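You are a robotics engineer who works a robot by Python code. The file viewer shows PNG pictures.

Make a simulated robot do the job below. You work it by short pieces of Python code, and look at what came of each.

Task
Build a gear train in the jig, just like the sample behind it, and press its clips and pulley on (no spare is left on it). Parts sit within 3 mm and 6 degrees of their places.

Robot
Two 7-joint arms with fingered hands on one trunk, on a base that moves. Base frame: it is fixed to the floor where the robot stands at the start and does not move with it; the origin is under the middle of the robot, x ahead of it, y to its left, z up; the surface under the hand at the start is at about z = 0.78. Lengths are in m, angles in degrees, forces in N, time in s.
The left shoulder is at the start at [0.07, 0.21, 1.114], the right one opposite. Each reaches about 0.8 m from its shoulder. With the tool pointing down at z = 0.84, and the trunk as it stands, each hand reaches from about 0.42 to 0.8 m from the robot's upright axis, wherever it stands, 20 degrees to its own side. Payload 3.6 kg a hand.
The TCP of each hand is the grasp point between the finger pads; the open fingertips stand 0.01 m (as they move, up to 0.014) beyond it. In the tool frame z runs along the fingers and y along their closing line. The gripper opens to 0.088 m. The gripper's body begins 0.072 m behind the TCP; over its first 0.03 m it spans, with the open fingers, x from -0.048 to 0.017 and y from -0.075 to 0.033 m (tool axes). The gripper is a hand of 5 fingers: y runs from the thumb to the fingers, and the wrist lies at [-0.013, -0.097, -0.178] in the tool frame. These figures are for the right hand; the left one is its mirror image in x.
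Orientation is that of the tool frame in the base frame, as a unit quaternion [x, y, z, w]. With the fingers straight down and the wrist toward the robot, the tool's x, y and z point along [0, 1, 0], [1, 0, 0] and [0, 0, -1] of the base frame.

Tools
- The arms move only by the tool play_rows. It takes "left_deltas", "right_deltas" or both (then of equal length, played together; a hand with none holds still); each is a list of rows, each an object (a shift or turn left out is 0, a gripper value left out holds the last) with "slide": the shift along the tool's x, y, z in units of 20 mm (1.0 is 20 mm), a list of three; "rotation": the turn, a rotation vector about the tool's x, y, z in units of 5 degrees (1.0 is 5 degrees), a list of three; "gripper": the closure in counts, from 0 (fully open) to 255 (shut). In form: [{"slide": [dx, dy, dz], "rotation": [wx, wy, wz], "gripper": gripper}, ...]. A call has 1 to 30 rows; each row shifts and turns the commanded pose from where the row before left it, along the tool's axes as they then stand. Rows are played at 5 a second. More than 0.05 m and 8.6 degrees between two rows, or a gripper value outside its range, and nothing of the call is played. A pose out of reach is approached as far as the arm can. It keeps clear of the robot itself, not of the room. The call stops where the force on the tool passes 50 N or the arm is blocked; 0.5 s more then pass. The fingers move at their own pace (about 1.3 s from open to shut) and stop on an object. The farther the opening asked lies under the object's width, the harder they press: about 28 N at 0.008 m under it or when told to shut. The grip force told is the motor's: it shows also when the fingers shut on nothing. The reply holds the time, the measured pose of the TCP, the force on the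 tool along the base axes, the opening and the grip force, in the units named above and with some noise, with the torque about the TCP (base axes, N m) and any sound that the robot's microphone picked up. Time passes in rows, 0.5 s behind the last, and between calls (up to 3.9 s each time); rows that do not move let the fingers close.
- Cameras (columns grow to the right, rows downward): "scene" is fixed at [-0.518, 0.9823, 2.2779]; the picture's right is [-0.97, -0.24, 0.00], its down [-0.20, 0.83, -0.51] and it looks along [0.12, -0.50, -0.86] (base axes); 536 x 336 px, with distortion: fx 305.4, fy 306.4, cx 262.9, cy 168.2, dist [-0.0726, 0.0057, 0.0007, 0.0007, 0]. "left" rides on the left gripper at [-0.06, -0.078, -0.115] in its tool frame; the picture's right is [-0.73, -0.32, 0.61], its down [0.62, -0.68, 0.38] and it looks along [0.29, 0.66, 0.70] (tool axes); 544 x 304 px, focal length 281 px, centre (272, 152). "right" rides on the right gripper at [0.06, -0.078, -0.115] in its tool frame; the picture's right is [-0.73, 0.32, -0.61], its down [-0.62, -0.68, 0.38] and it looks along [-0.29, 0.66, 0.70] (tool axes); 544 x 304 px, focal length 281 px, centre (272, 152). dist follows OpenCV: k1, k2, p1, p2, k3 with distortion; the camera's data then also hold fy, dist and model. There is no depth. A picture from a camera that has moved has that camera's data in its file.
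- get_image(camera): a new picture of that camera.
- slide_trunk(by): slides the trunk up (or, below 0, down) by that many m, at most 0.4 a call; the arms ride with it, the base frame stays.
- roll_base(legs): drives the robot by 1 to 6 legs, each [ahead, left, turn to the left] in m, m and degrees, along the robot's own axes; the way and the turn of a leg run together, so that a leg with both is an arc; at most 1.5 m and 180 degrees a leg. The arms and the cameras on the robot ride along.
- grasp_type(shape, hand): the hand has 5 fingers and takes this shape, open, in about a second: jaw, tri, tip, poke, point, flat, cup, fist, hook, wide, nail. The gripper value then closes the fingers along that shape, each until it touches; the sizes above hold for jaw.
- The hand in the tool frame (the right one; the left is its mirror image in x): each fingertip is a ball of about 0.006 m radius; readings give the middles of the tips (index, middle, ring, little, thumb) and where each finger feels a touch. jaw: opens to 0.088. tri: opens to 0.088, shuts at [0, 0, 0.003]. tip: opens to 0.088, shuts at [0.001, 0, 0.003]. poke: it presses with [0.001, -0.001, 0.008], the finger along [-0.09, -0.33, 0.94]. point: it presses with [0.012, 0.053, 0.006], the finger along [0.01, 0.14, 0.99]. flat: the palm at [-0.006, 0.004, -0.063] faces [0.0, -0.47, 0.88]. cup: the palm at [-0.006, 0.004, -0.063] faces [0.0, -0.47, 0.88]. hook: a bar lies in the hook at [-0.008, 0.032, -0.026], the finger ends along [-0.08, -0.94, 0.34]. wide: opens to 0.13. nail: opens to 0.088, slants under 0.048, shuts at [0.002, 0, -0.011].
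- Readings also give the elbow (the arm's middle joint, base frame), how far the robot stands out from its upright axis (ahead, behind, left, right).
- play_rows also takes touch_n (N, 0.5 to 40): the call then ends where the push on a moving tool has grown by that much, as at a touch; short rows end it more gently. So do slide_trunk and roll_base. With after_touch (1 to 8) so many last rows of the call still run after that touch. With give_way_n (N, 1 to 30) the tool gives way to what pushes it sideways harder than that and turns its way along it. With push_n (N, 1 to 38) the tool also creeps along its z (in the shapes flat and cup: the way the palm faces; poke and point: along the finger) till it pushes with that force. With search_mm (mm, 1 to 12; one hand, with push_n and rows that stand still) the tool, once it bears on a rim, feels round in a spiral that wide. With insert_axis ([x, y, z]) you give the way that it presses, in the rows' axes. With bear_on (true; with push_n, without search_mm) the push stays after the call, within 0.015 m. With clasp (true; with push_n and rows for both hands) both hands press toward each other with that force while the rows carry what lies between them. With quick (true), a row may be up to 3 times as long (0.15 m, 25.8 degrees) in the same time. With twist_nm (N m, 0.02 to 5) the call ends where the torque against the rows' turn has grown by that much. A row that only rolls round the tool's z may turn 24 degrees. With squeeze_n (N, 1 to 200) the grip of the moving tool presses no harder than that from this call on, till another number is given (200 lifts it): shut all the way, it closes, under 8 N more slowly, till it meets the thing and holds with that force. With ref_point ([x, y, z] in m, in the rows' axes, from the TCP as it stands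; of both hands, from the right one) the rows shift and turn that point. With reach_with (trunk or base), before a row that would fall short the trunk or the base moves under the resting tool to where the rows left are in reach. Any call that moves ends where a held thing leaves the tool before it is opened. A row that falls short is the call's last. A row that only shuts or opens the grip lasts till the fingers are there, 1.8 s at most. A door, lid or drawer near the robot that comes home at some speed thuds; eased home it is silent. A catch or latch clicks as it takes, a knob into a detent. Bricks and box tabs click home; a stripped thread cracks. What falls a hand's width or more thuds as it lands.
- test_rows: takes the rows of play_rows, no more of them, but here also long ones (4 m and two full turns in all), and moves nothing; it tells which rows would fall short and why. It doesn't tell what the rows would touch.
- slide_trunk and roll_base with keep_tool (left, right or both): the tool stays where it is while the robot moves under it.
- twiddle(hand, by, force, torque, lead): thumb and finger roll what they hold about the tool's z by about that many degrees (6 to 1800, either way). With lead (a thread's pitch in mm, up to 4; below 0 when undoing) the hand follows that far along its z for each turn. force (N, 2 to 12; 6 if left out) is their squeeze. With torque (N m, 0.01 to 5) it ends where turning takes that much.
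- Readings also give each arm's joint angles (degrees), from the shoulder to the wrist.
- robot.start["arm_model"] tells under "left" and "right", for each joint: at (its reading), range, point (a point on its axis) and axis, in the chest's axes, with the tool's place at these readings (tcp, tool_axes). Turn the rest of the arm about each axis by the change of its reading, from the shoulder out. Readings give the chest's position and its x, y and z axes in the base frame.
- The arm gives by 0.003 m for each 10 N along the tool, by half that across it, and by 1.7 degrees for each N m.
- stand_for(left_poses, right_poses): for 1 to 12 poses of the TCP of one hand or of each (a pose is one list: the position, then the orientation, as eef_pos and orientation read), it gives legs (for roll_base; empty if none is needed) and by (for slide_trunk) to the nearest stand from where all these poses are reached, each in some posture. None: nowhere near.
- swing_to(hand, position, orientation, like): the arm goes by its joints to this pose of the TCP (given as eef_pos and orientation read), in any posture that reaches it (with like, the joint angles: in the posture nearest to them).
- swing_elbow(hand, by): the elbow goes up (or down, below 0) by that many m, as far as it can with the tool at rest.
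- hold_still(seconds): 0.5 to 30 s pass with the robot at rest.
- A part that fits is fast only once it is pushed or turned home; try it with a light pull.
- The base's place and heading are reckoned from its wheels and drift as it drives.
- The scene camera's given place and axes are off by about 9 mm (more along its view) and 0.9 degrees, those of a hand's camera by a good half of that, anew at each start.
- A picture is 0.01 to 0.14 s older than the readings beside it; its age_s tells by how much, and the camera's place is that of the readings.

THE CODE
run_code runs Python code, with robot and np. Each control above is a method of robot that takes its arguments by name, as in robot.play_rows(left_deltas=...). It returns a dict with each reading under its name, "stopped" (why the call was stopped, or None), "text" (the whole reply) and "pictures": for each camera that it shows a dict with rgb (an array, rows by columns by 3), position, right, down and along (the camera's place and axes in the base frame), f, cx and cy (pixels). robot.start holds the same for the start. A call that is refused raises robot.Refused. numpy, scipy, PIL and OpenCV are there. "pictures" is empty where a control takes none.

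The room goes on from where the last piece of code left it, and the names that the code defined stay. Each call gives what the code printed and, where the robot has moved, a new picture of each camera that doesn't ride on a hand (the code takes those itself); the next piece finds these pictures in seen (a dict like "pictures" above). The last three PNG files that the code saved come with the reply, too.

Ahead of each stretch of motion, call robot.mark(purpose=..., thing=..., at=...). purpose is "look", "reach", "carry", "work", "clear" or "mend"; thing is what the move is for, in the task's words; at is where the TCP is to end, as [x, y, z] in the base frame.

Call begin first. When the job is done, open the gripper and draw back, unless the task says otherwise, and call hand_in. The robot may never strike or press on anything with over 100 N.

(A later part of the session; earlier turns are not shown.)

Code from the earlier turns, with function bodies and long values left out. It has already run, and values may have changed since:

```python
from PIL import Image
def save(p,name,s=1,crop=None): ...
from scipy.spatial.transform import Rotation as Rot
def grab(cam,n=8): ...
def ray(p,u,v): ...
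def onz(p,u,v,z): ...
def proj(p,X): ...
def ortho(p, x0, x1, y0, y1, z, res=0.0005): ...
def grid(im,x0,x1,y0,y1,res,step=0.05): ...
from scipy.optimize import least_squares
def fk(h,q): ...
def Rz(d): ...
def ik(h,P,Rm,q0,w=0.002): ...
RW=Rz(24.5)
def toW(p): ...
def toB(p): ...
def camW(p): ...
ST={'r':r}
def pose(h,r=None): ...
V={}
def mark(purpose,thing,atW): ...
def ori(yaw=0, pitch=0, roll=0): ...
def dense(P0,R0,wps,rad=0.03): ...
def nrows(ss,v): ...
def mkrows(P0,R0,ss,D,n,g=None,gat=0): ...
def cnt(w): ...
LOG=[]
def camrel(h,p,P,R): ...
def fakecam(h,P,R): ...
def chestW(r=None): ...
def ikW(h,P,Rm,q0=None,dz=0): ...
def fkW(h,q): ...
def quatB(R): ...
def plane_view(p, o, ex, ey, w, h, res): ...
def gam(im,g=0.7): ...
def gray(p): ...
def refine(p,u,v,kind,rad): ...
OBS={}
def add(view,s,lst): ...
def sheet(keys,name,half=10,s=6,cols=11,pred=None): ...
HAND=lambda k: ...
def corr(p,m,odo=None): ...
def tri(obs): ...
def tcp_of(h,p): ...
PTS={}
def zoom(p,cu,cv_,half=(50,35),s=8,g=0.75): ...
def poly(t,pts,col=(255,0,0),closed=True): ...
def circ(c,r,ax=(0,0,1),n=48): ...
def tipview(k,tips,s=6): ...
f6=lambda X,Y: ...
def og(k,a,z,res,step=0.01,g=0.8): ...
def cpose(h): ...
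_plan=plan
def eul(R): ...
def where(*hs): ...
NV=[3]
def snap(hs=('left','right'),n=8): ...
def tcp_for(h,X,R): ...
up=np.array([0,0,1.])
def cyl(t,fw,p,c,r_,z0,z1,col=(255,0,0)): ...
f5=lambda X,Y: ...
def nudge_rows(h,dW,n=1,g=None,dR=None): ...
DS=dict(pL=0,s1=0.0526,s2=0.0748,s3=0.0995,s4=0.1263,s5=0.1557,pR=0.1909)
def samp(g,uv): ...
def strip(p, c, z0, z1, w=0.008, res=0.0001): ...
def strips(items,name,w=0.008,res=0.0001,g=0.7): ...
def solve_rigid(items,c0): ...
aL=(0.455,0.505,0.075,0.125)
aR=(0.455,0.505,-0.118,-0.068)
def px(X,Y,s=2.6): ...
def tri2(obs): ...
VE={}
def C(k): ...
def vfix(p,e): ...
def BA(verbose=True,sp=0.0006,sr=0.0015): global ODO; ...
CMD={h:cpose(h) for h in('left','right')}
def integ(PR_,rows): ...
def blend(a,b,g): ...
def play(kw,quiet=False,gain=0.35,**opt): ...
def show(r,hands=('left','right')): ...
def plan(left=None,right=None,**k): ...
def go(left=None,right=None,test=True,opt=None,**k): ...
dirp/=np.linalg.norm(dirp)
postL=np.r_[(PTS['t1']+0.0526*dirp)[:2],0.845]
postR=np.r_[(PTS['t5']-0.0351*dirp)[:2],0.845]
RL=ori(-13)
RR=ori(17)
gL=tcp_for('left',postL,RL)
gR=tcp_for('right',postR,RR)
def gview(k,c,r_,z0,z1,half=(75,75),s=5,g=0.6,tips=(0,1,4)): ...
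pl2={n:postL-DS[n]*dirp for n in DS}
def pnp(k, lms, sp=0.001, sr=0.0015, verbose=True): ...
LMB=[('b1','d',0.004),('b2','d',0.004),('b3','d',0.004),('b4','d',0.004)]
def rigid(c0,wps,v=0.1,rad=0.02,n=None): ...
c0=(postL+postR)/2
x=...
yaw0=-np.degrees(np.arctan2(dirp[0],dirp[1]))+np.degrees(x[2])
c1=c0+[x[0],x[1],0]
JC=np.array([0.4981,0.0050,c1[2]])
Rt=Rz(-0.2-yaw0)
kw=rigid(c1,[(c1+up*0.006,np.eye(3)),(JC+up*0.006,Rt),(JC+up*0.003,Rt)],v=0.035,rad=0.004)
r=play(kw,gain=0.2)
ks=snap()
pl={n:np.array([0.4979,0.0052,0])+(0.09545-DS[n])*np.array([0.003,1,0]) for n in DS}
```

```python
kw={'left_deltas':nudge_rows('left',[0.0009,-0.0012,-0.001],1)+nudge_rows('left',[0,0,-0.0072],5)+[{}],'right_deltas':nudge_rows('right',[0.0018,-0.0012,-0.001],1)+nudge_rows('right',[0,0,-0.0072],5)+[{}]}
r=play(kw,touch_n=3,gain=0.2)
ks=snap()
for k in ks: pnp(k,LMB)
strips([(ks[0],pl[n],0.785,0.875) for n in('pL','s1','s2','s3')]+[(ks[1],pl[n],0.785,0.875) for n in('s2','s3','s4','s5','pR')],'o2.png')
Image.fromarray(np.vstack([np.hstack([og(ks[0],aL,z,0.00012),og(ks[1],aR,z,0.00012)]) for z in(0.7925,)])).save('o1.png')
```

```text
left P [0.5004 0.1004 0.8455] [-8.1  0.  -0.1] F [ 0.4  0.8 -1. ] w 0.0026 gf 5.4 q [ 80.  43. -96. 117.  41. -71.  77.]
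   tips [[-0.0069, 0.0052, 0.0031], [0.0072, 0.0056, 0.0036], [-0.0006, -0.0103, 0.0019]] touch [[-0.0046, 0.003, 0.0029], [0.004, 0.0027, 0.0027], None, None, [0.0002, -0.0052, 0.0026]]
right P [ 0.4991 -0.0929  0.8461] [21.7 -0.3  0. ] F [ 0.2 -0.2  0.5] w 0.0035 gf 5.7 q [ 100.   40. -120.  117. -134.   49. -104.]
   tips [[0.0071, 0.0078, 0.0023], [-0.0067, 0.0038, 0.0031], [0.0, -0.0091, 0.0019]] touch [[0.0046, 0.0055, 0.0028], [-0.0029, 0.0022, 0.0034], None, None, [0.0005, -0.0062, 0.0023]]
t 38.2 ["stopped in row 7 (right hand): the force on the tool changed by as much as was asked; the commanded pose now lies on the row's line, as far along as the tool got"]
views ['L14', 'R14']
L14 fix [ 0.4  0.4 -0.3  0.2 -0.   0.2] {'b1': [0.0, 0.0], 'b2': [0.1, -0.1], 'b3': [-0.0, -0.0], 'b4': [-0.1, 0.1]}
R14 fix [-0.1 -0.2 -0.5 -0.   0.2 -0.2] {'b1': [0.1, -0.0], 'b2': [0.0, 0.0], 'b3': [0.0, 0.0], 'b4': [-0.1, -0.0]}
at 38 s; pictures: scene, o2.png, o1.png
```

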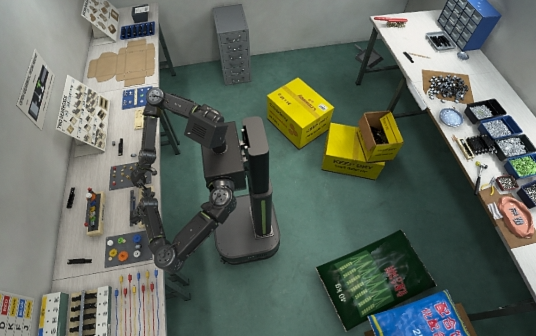

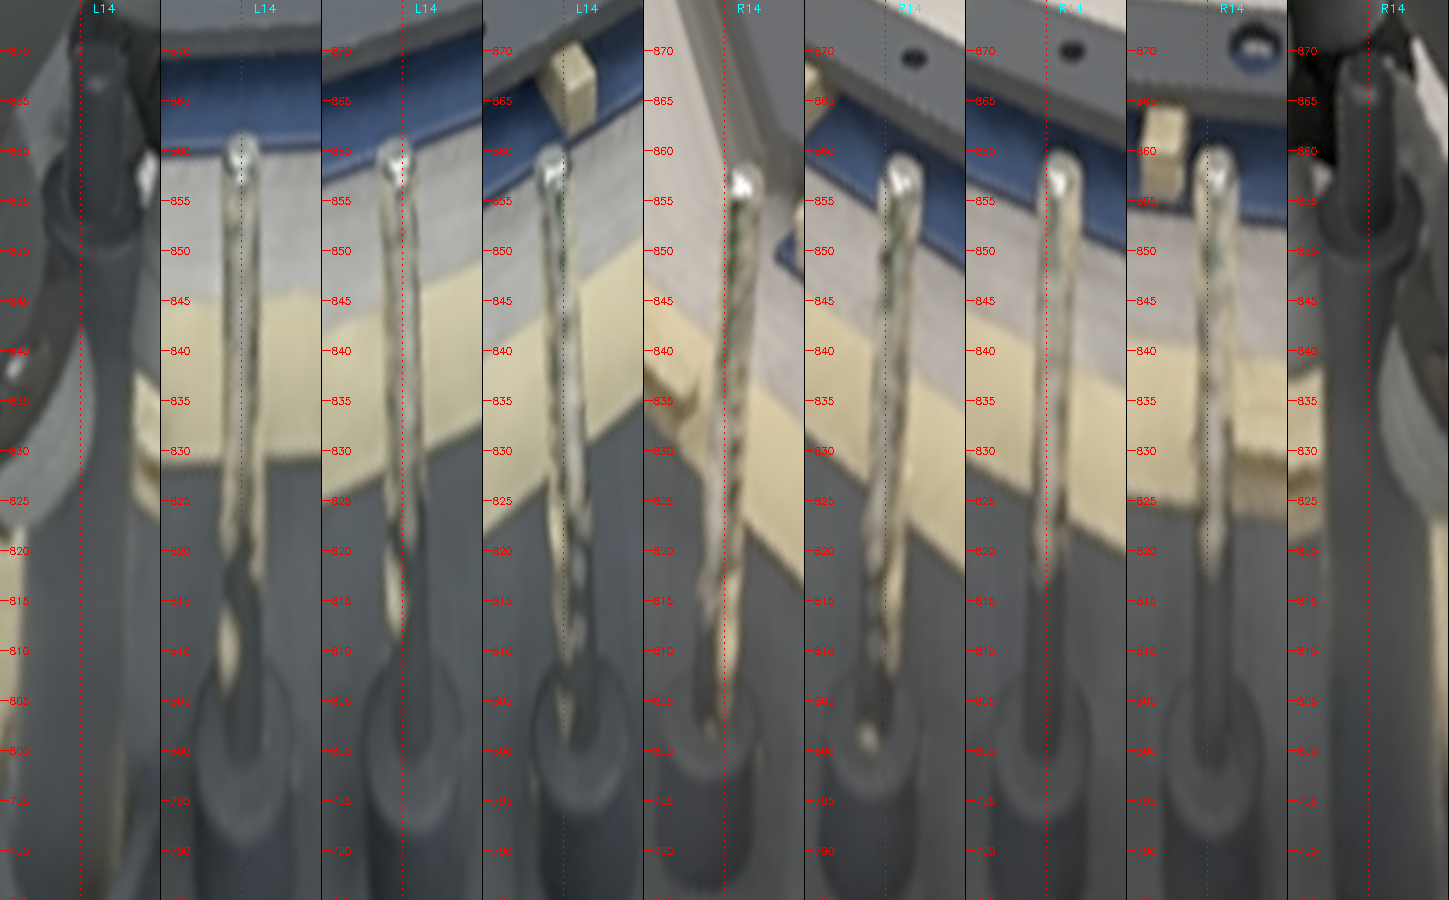

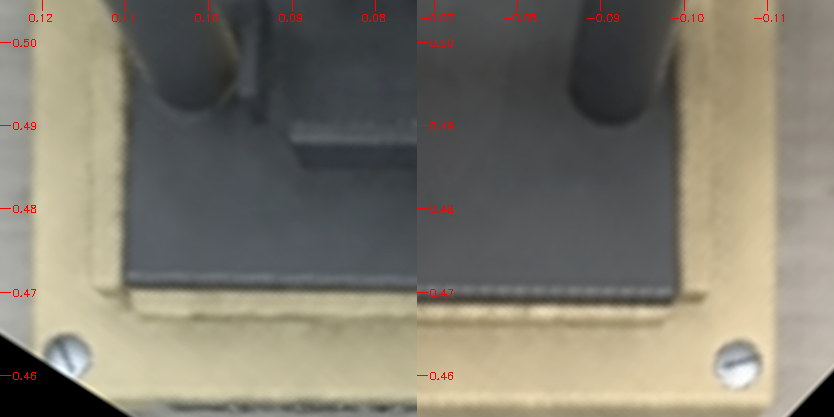

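```python
kw={'left_deltas':nudge_rows('left',[0.0027,-0.0002,0.0006],2),'right_deltas':nudge_rows('right',[0.0033,-0.0002,0.0006],2)}
r=play(kw,gain=0.2)
ks=snap()
for k in ks: pnp(k,LMB)
strips([(ks[0],pl[n],0.785,0.875) for n in('pL','s1','s2','s3')]+[(ks[1],pl[n],0.785,0.875) for n in('s2','s3','s4','s5','pR')],'o2.png')
aL2=(0.455,0.54,0.04,0.125);aR2=(0.455,0.54,-0.118,-0.033)
Image.fromarray(np.hstack([og(ks[0],aL2,0.7925,0.00012),og(ks[1],aR2,0.7925,0.00012)])).save('o1.png')
```

```text
left rest-cmd mm [-0.1  2.2 -0.5]   right rest-cmd mm [ 1.1 -1.3  0.2]
left P [0.5031 0.1024 0.8452] [-8.   0.1 -0.2] F [-1.1  0.7  0.3] w 0.0029 gf 5.5 q [ 80.  42. -96. 117.  41. -70.  77.]
   tips [[-0.0069, 0.0052, 0.0031], [0.0063, 0.005, 0.0036], [-0.0006, -0.0103, 0.0019]] touch [[-0.0036, 0.0027, 0.0023], [0.0039, 0.0027, 0.0023], None, None, [-0.0014, -0.0057, 0.0035]]
right P [ 0.5032 -0.0942  0.8463] [21.8 -0.4 -0. ] F [ 0.5 -0.3  0. ] w 0.0025 gf 5.7 q [ 100.   40. -120.  116. -133.   48. -105.]
   tips [[0.0071, 0.0078, 0.0023], [-0.0067, 0.0038, 0.0031], [0.0, -0.0091, 0.0019]] touch [[0.0045, 0.0052, 0.0036], [-0.0032, 0.0029, 0.0032], None, None, [0.0013, -0.0035, 0.0032]]
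t 39.1 []
views ['L15', 'R15']
L15 fix [ 0.1 -1.7  0.3 -0.4 -0.1 -0.3] {'b1': [0.0, 0.1], 'b2': [0.0, -0.1], 'b3': [0.0, -0.0], 'b4': [-0.0, 0.0]}
R15 fix [-0.7  0.7  0.1  0.5  0.2  0.2] {'b1': [-0.0, -0.2], 'b2': [0.1, -0.0], 'b3': [0.1, 0.1], 'b4': [-0.2, 0.1]}
at 39 s; pictures: scene, o2.png, o1.png
```

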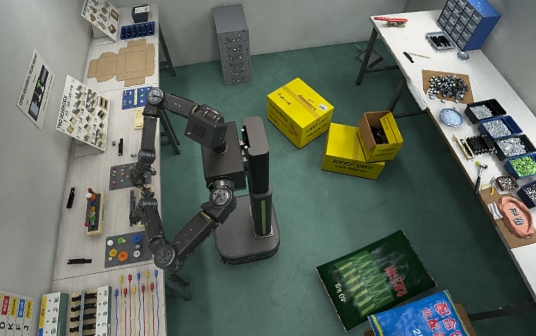

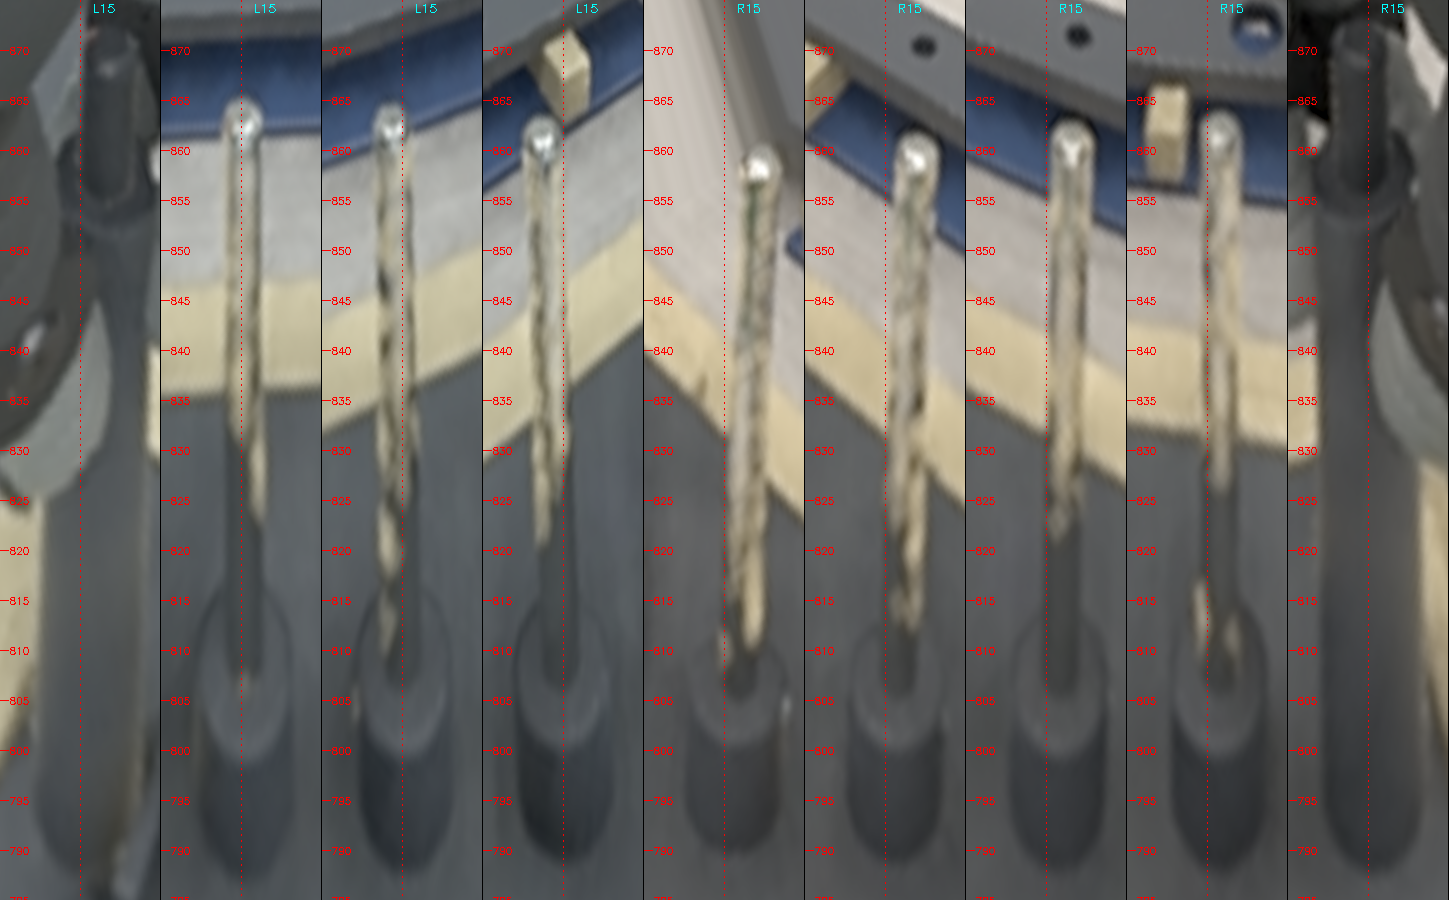

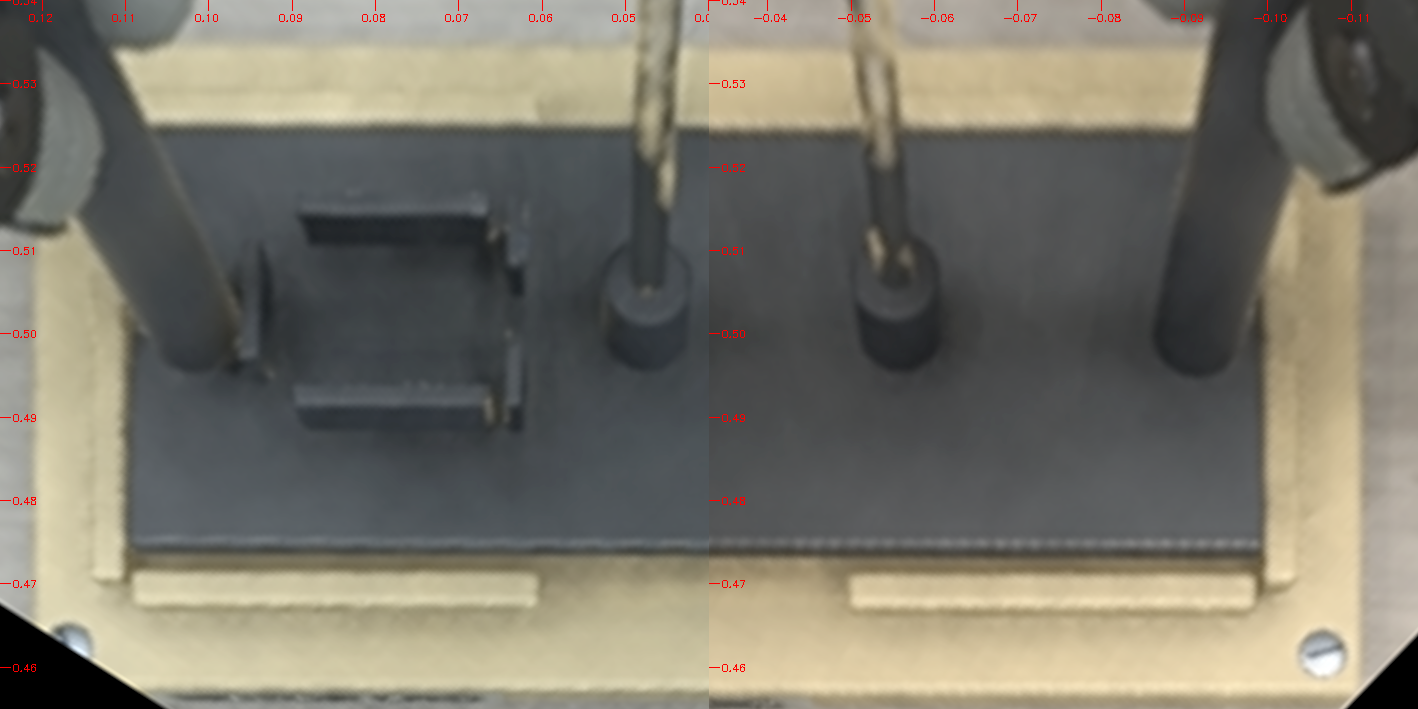

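```python
def cpose_raw(h): return tcp_of(h,camW(robot.get_image(camera=h)['pictures'][h]))
def nudge_rows(h,dW,n=1,g=None,dR=None):
    P,R=CMD[h];rows=[]
    for i in range(n):
        row={'slide':(R.T@np.asarray(dW,float)/n/0.02).tolist()}
        if dR is not None: row['rotation']=(R.T@np.asarray(dR,float)/n/5).tolist()
        rows.append(row)
    if g is not None: rows.append({'gripper':float(g)})
    return rows
kw={h+'_deltas':nudge_rows(h,[-0.002,0,-0.002],2,cnt(0.03)) for h in('left','right')}
r=play(kw,gain=0.2)
ks=snap()
for k in ks: pnp(k,LMB)
strips([(ks[0],pl[n],0.785,0.875) for n in('pL','s1','s2','s3')]+[(ks[1],pl[n],0.785,0.875) for n in('s2','s3','s4','s5','pR')],'o2.png')
Image.fromarray(np.hstack([og(ks[0],aL2,0.7925,0.00012),og(ks[1],aR2,0.7925,0.00012)])).save('o1.png')
```

```text
left rest-cmd mm [3.  1.  0.5]   right rest-cmd mm [0.2 0.4 0.1]
left P [0.5042 0.1017 0.8441] [-7.9  0.1 -0.1] F [1.  0.7 0.1] w 0.0311 gf 0.1 q [ 80.  42. -96. 117.  41. -70.  77.]
right P [ 0.5005 -0.0927  0.8442] [21.8 -0.2 -0.1] F [0.6 0.1 0.5] w 0.0291 gf 0.1 q [ 100.   40. -120.  116. -134.   49. -104.]
t 41.2 []
views ['L16', 'R16']
L16 fix [-1.7 -0.7 -0.4 -0.1  0.5 -0.4] {'b1': [-0.1, 0.1], 'b2': [-0.0, -0.1], 'b3': [0.1, -0.0], 'b4': [0.1, 0.1]}
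R16 fix [ 0.6 -0.8  0.2 -0.1 -0.3 -0.4] {'b1': [0.0, -0.1], 'b2': [0.0, 0.0], 'b3': [0.0, 0.1], 'b4': [-0.0, -0.0]}
at 41 s; pictures: scene, o2.png, o1.png
```

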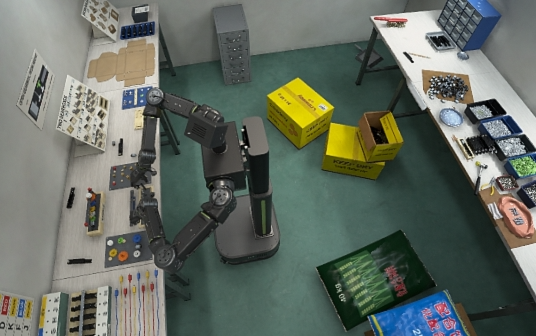

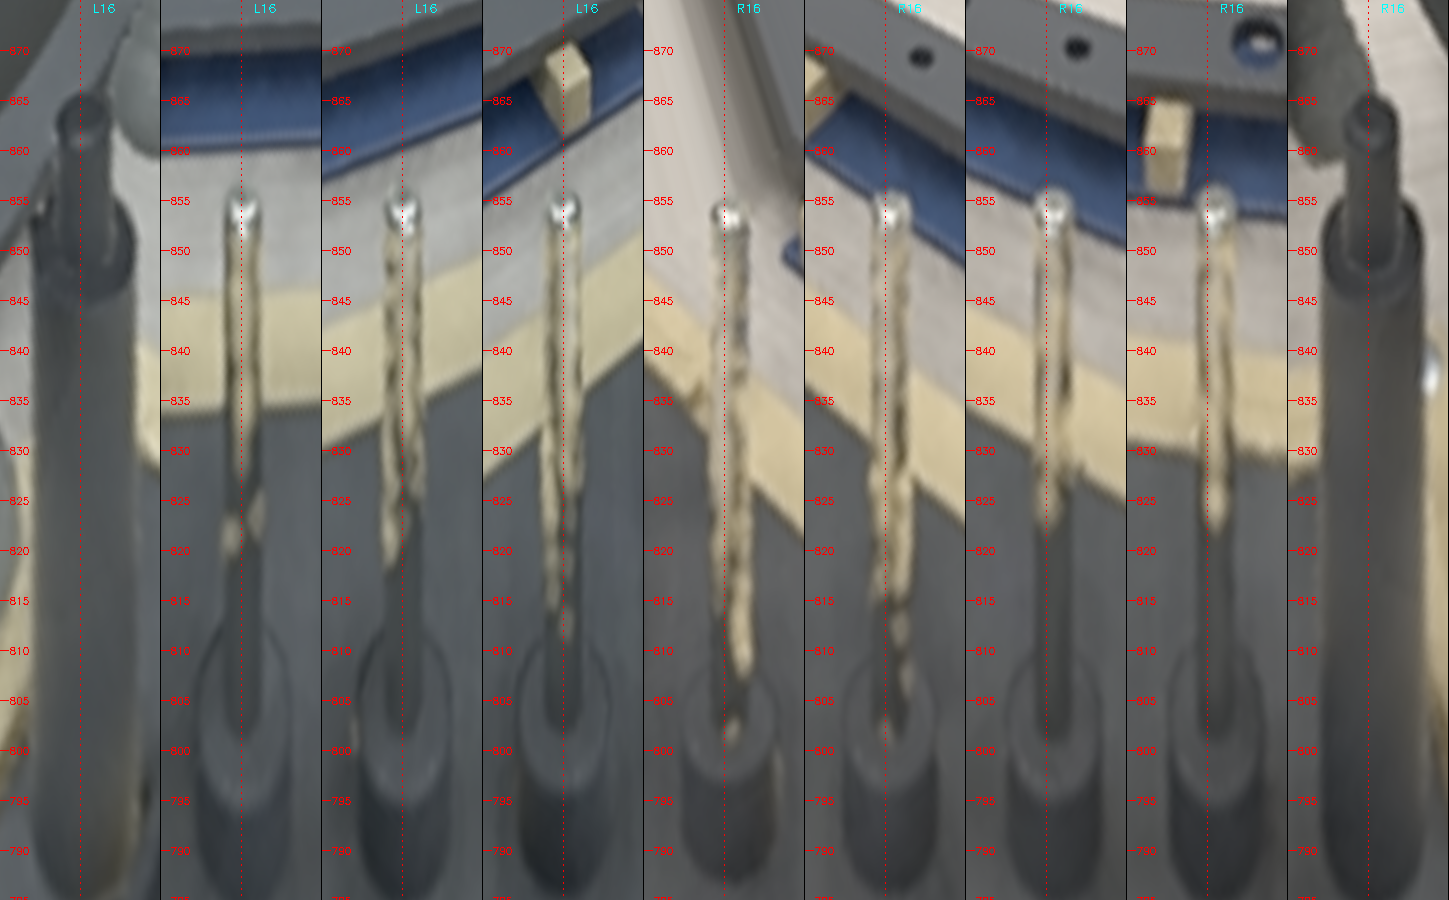

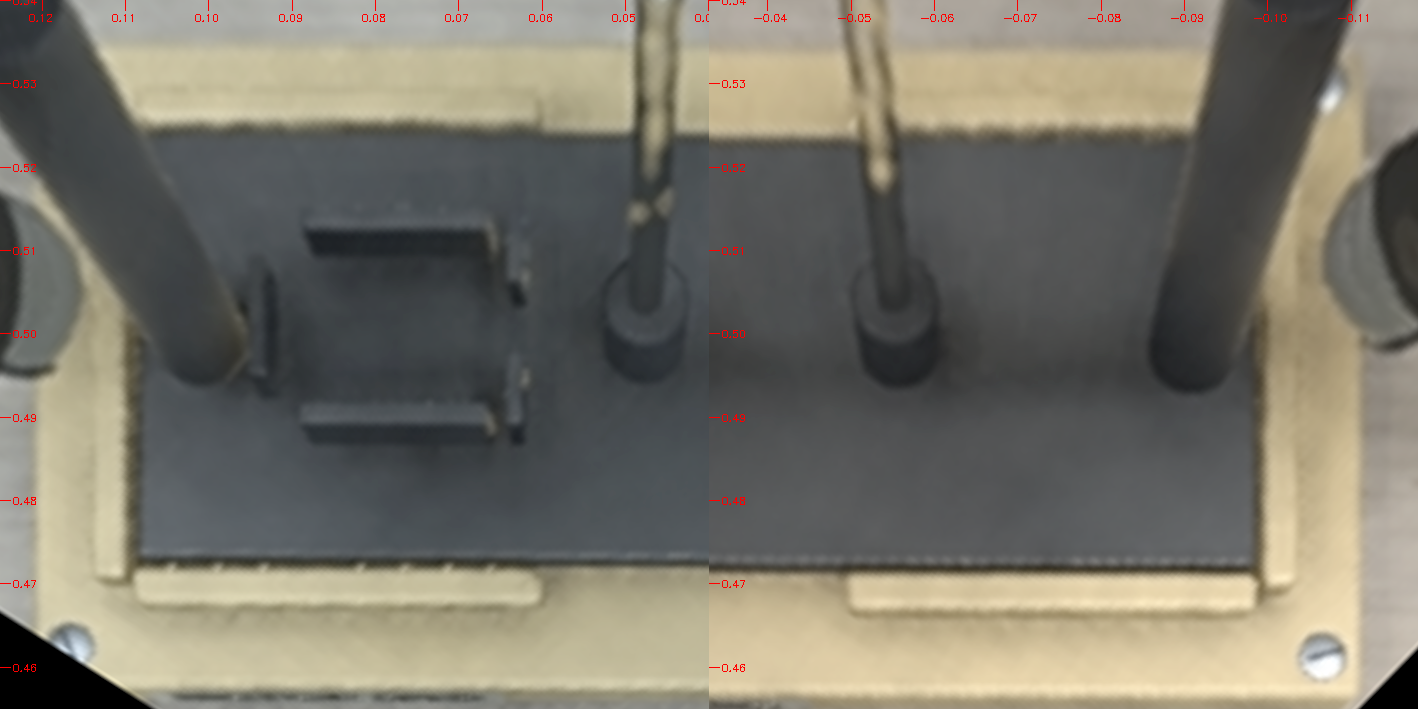

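```python
c0=np.array([0.4979,0.0052,0])
x=solve_rigid([('L16',pl[n],o) for n,o in(('pL',0.3),('s1',0.15),('s2',0.1),('s3',0.05))]+[('R16',pl[n],o) for n,o in(('s2',0.6),('s3',0.6),('s4',0.65),('s5',0.8),('pR',0.3))],c0);print(x)
SH={n:pl[n]+[x[0]-x[2]*(pl[n][1]-c0[1]),x[1],0] for n in pl};print(SH)
a=(0.50,0.71,0.135,0.30)
Image.fromarray(np.hstack([og('L2',a,0.793,0.00022),og('R1',a,0.793,0.00022)])).save('o1.png')
ims=[zoom(V['L2'],*px(1070,640),(45,35),8)[0],zoom(V['L2'],*px(1000,420),(45,35),8)[0]]
ims2=[zoom(V['L1'],*px(1150,105,2.5),(45,35),8)[0],zoom(V['L4'],240,90,(45,35),8)[0]]
Image.fromarray(np.vstack([np.hstack(ims),np.hstack(ims2)])).save('o2.png')
```

```text
res mm [ 0.07  0.24  0.15  0.   -0.02  0.05 -0.01 -0.31 -0.17]
[ 0.0005 -0.0004  0.0048]
{'pL': array([0.4982, 0.1002, 0.    ]), 's1': array([0.4983, 0.0476, 0.    ]), 's2': array([0.4984, 0.0254, 0.    ]), 's3': array([0.4984, 0.0007, 0.    ]), 's4': array([ 0.4985, -0.0261,  0.    ]), 's5': array([ 0.4985, -0.0555,  0.    ]), 'pR': array([ 0.4986, -0.0907,  0.    ])}
at 41 s; pictures: o1.png, o2.png
```

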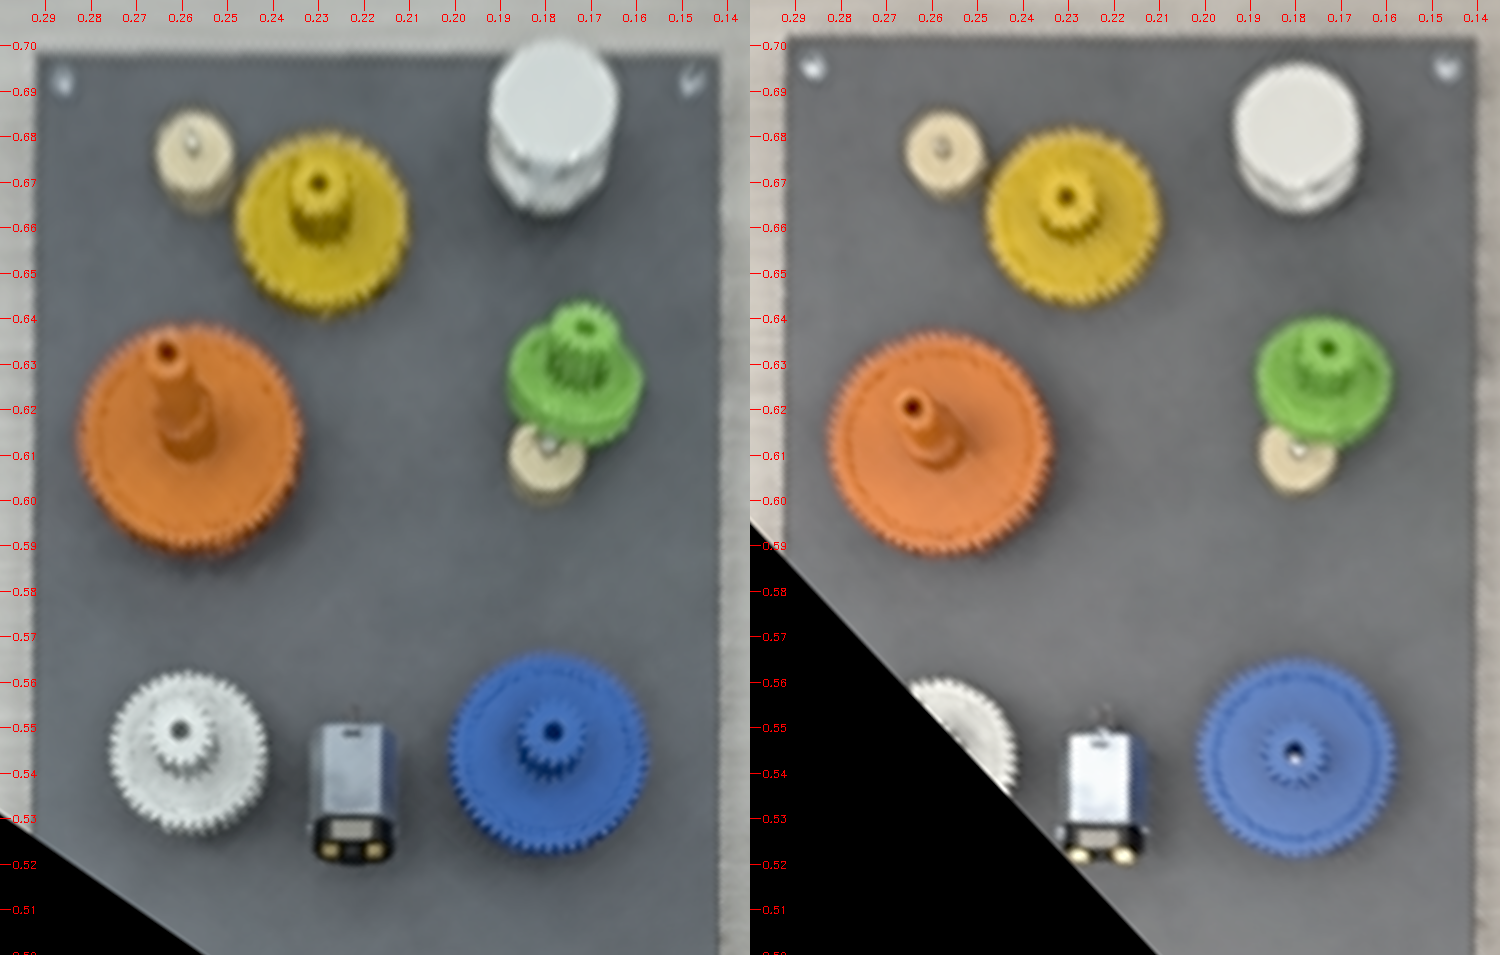

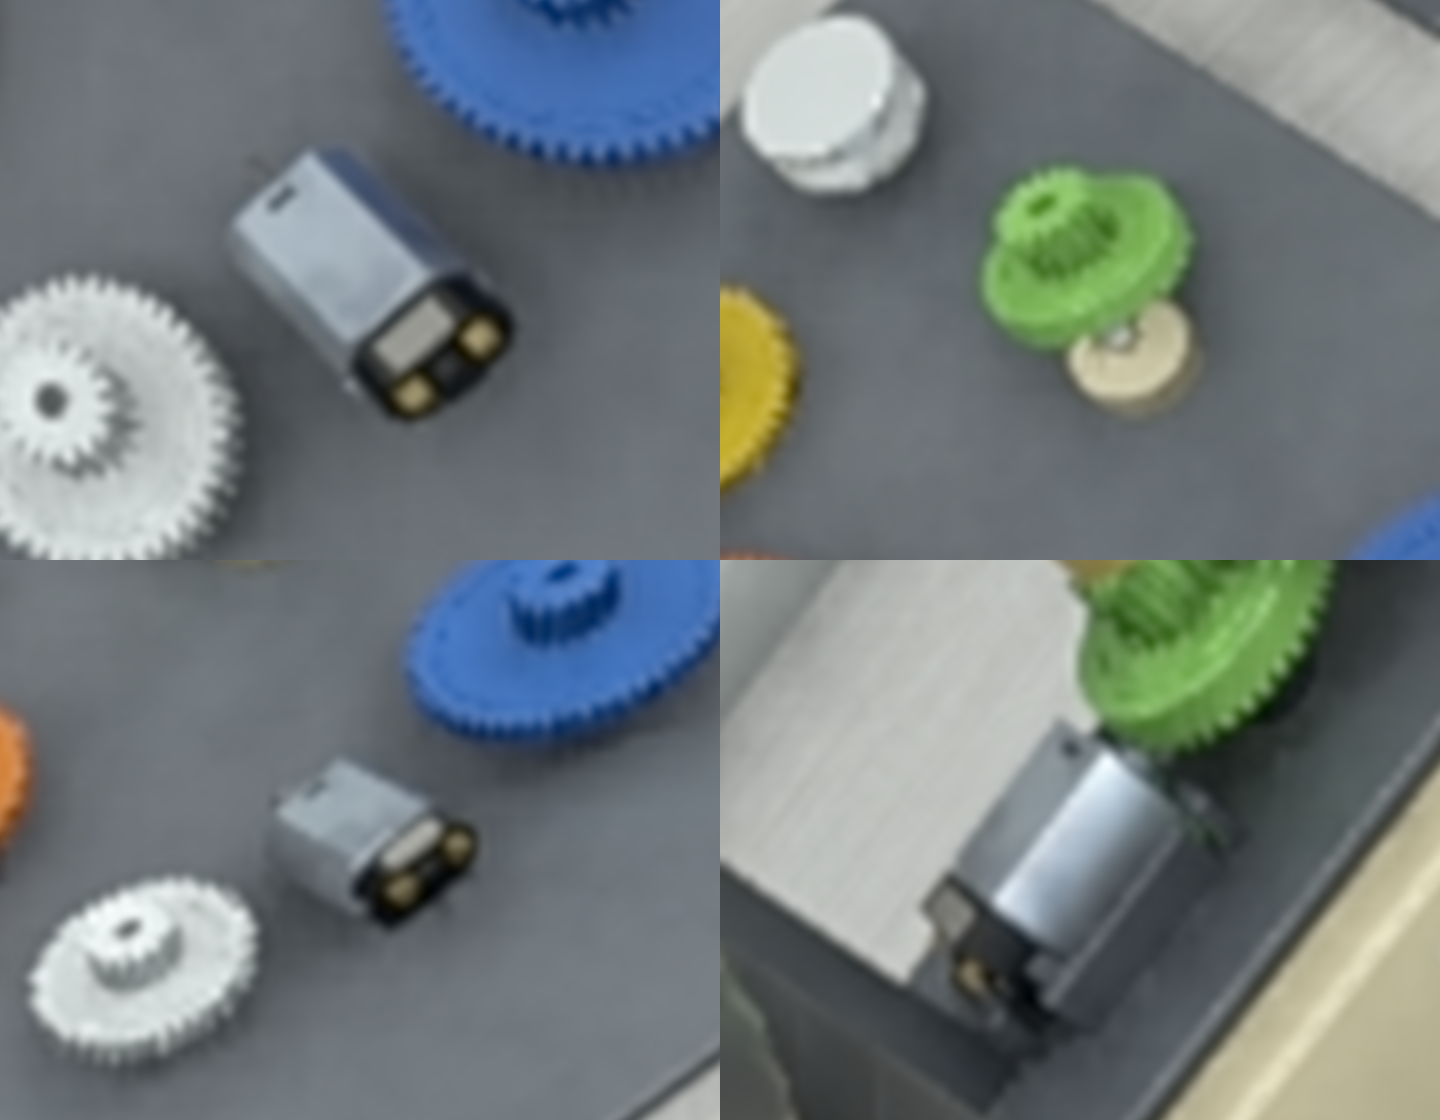

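```python
im=plane_view(C('L3'),[0.757,0.125,0.91],[0,-1,0],[0,0,-1],0.24,0.1,0.00016)
sp={n:np.array([0.757,0.0999-DS[n],0]) for n in DS}
strips([('L3',sp[n],0.815,0.905) for n in('s1','s2','s3','s4','s5')]+[('R4',sp[n],0.815,0.905) for n in('s3','s4','s5')],'o1.png',w=0.009)
tops={'A':(937,321),'B':(1015,352),'C':(1042,429),'D':(1088,275),'E':(1152,331),'F':(1241,328),'G':(1159,453),'H':(1258,462)}
for n,(X,Y) in tops.items(): add('L0',2.5,[('sp'+n,X,Y,'d',2.2)])
Image.fromarray(zoom(V['L0'],445,155,(100,80),7)[0]).save('o2.png')
print({n:np.round(OBS[('L0','sp'+n)],1) for n in tops})
```

```text
{'A': array([374.3, 127.9]), 'B': array([405.5, 140.4]), 'C': array([416.4, 171.2]), 'D': array([434.7, 109.8]), 'E': array([460.3, 131.4]), 'F': array([495.9, 130.4]), 'G': array([463.6, 181.2]), 'H': array([502.9, 184.5])}
at 41 s; pictures: o1.png, o2.png
```

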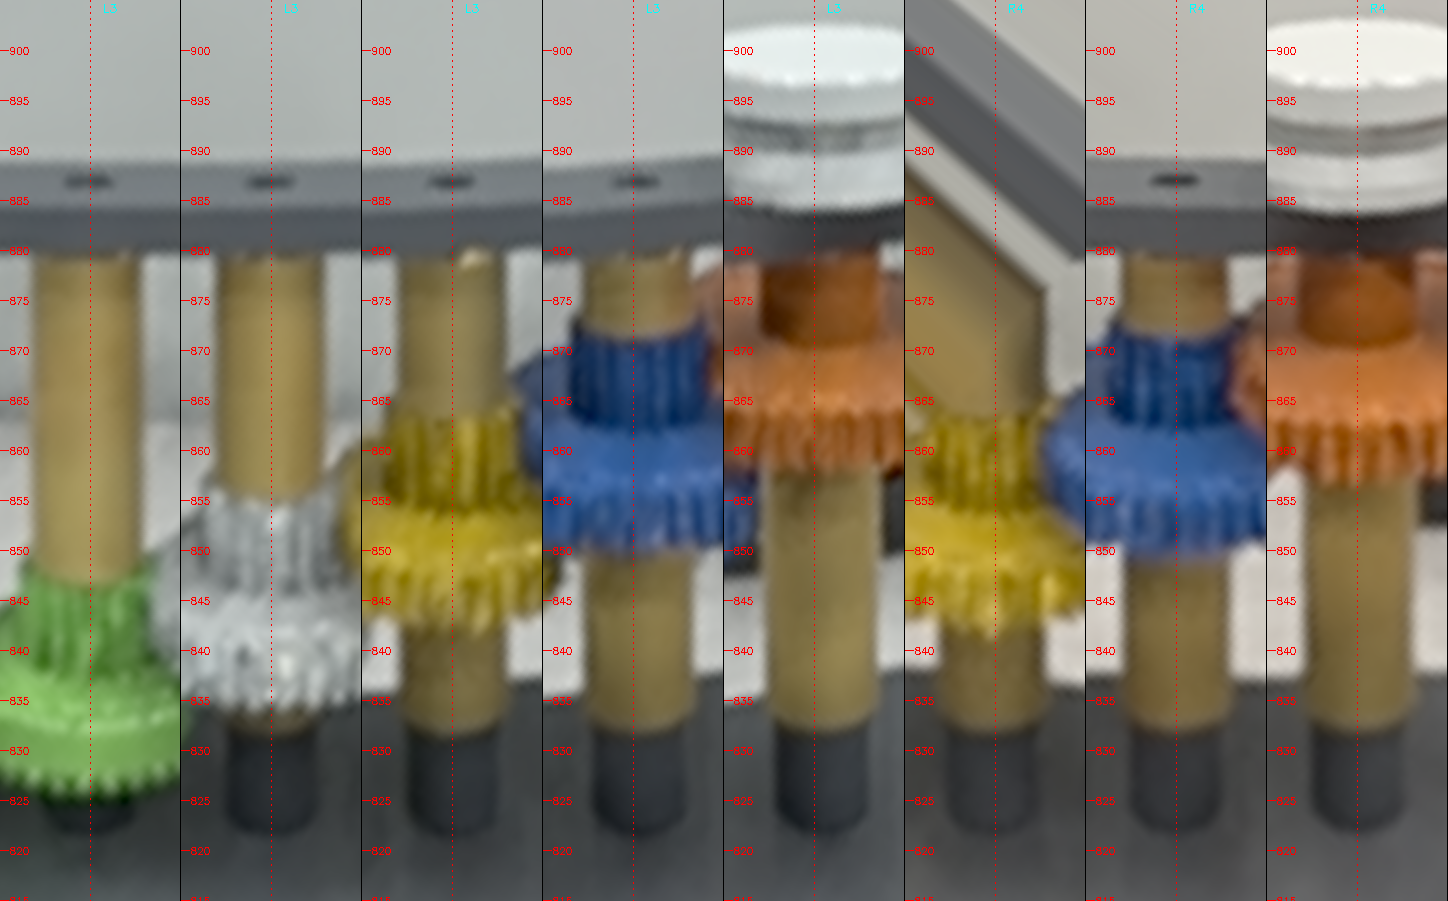

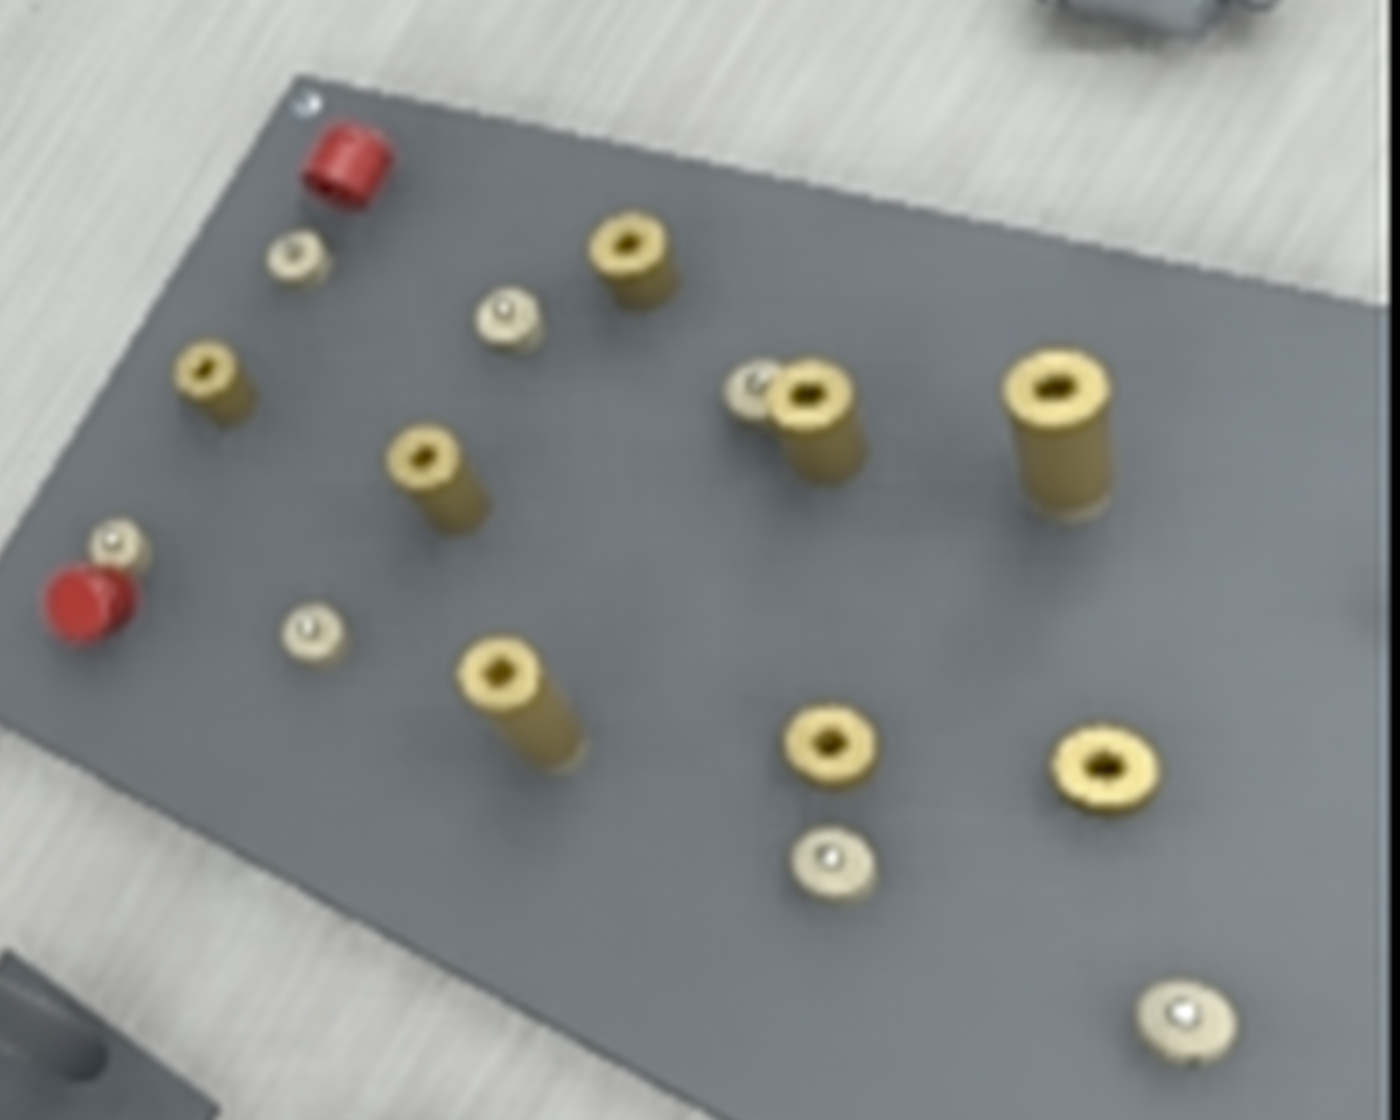

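```python
for n,z in(('A',0.802),('B',0.81),('C',0.823),('D',0.802),('E',0.81),('F',0.823),('G',0.7935),('H',0.7935)):
    PTS['sp'+n]=onz(C('L0'),*OBS[('L0','sp'+n)],z);print(n,PTS['sp'+n])
def setcmd_from(k,g=0.6):
    # blend the tracked command with the pose found from the marks
    h=HAND(k);P,R=tcp_of(h,V[k]);e=VE[k];Rr=Rot.from_rotvec(e[3:]).as_matrix()
    P2=V[k]['position']+e[:3]+Rr@(P-V[k]['position']);print(k,'marks-cmd',np.round((P2-CMD[h][0])*1000,1));CMD[h]=blend(CMD[h],(P2,Rr@R),g)
setcmd_from('L16');setcmd_from('R16')
def snap(hs=('left','right'),n=8,g=0.25):
    NV[0]+=1;ks=[]
    for h in hs:
        k=h[0].upper()+str(NV[0]);p=camW(grab(h,n));P,R=blend(CMD[h],tcp_of(h,p),g);p.update(fakecam(h,P,R));p['tips']=ST['r'][h+'_fingertips'];V[k]=p;ks.append(k)
    print('views',ks);return ks
PL,RLc=CMD['left'];PR,RRc=CMD['right']
RL=ori(0);gL=np.array([0.5365,0.2223,0.7962])
RR=ori(10);hR=np.array([0.565,-0.20,0.875])
mark('reach','motor',gL)
r=go(left=[(PL+up*0.045,RLc),(gL+up*0.075,RL),(gL+up*0.03,RL),(gL,RL)],right=[(PR+up*0.045,RRc),(hR,RR)],v=0.12,rad=0.025,gl=cnt(0.05),gat=0.3,opt=dict(gain=0.15))
ks=snap();save(V[ks[0]],'L.png',2.6);save(V[ks[1]],'R.png',2.6)
```

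```text
A [ 0.6759 -0.2119  0.802 ]
B [ 0.6238 -0.2073  0.81  ]
C [ 0.588  -0.1736  0.823 ]
D [ 0.6159 -0.2596  0.802 ]
E [ 0.5746 -0.2383  0.81  ]
F [ 0.5421 -0.2444  0.823 ]
G [ 0.5503 -0.1903  0.7935]
H [ 0.5188 -0.2023  0.7935]
L16 marks-cmd [ 0.7  0.1 -0.1]
R16 marks-cmd [ 0.7 -0.6  0.3]
   left rest-cmd mm [-0.3 -0.8  0.9]   right rest-cmd mm [-0.3  0.2  0.8]
left P [0.5362 0.2215 0.7971] [-0.1  0.  -0.2] F [-0.7  0.2 -0.2] w 0.0483 gf 0.0 q [  79.   55. -103.  108.   39.  -56.   74.]
right P [ 0.5647 -0.1998  0.8758] [10.2  0.1 -0.1] F [ 0.7  0.1 -0.2] w 0.0295 gf 0.0 q [ 106.   49. -123.  105. -120.   44. -117.]
t 44.6 []
views ['L17', 'R17']
at 45 s; pictures: scene, L.png, R.png
```

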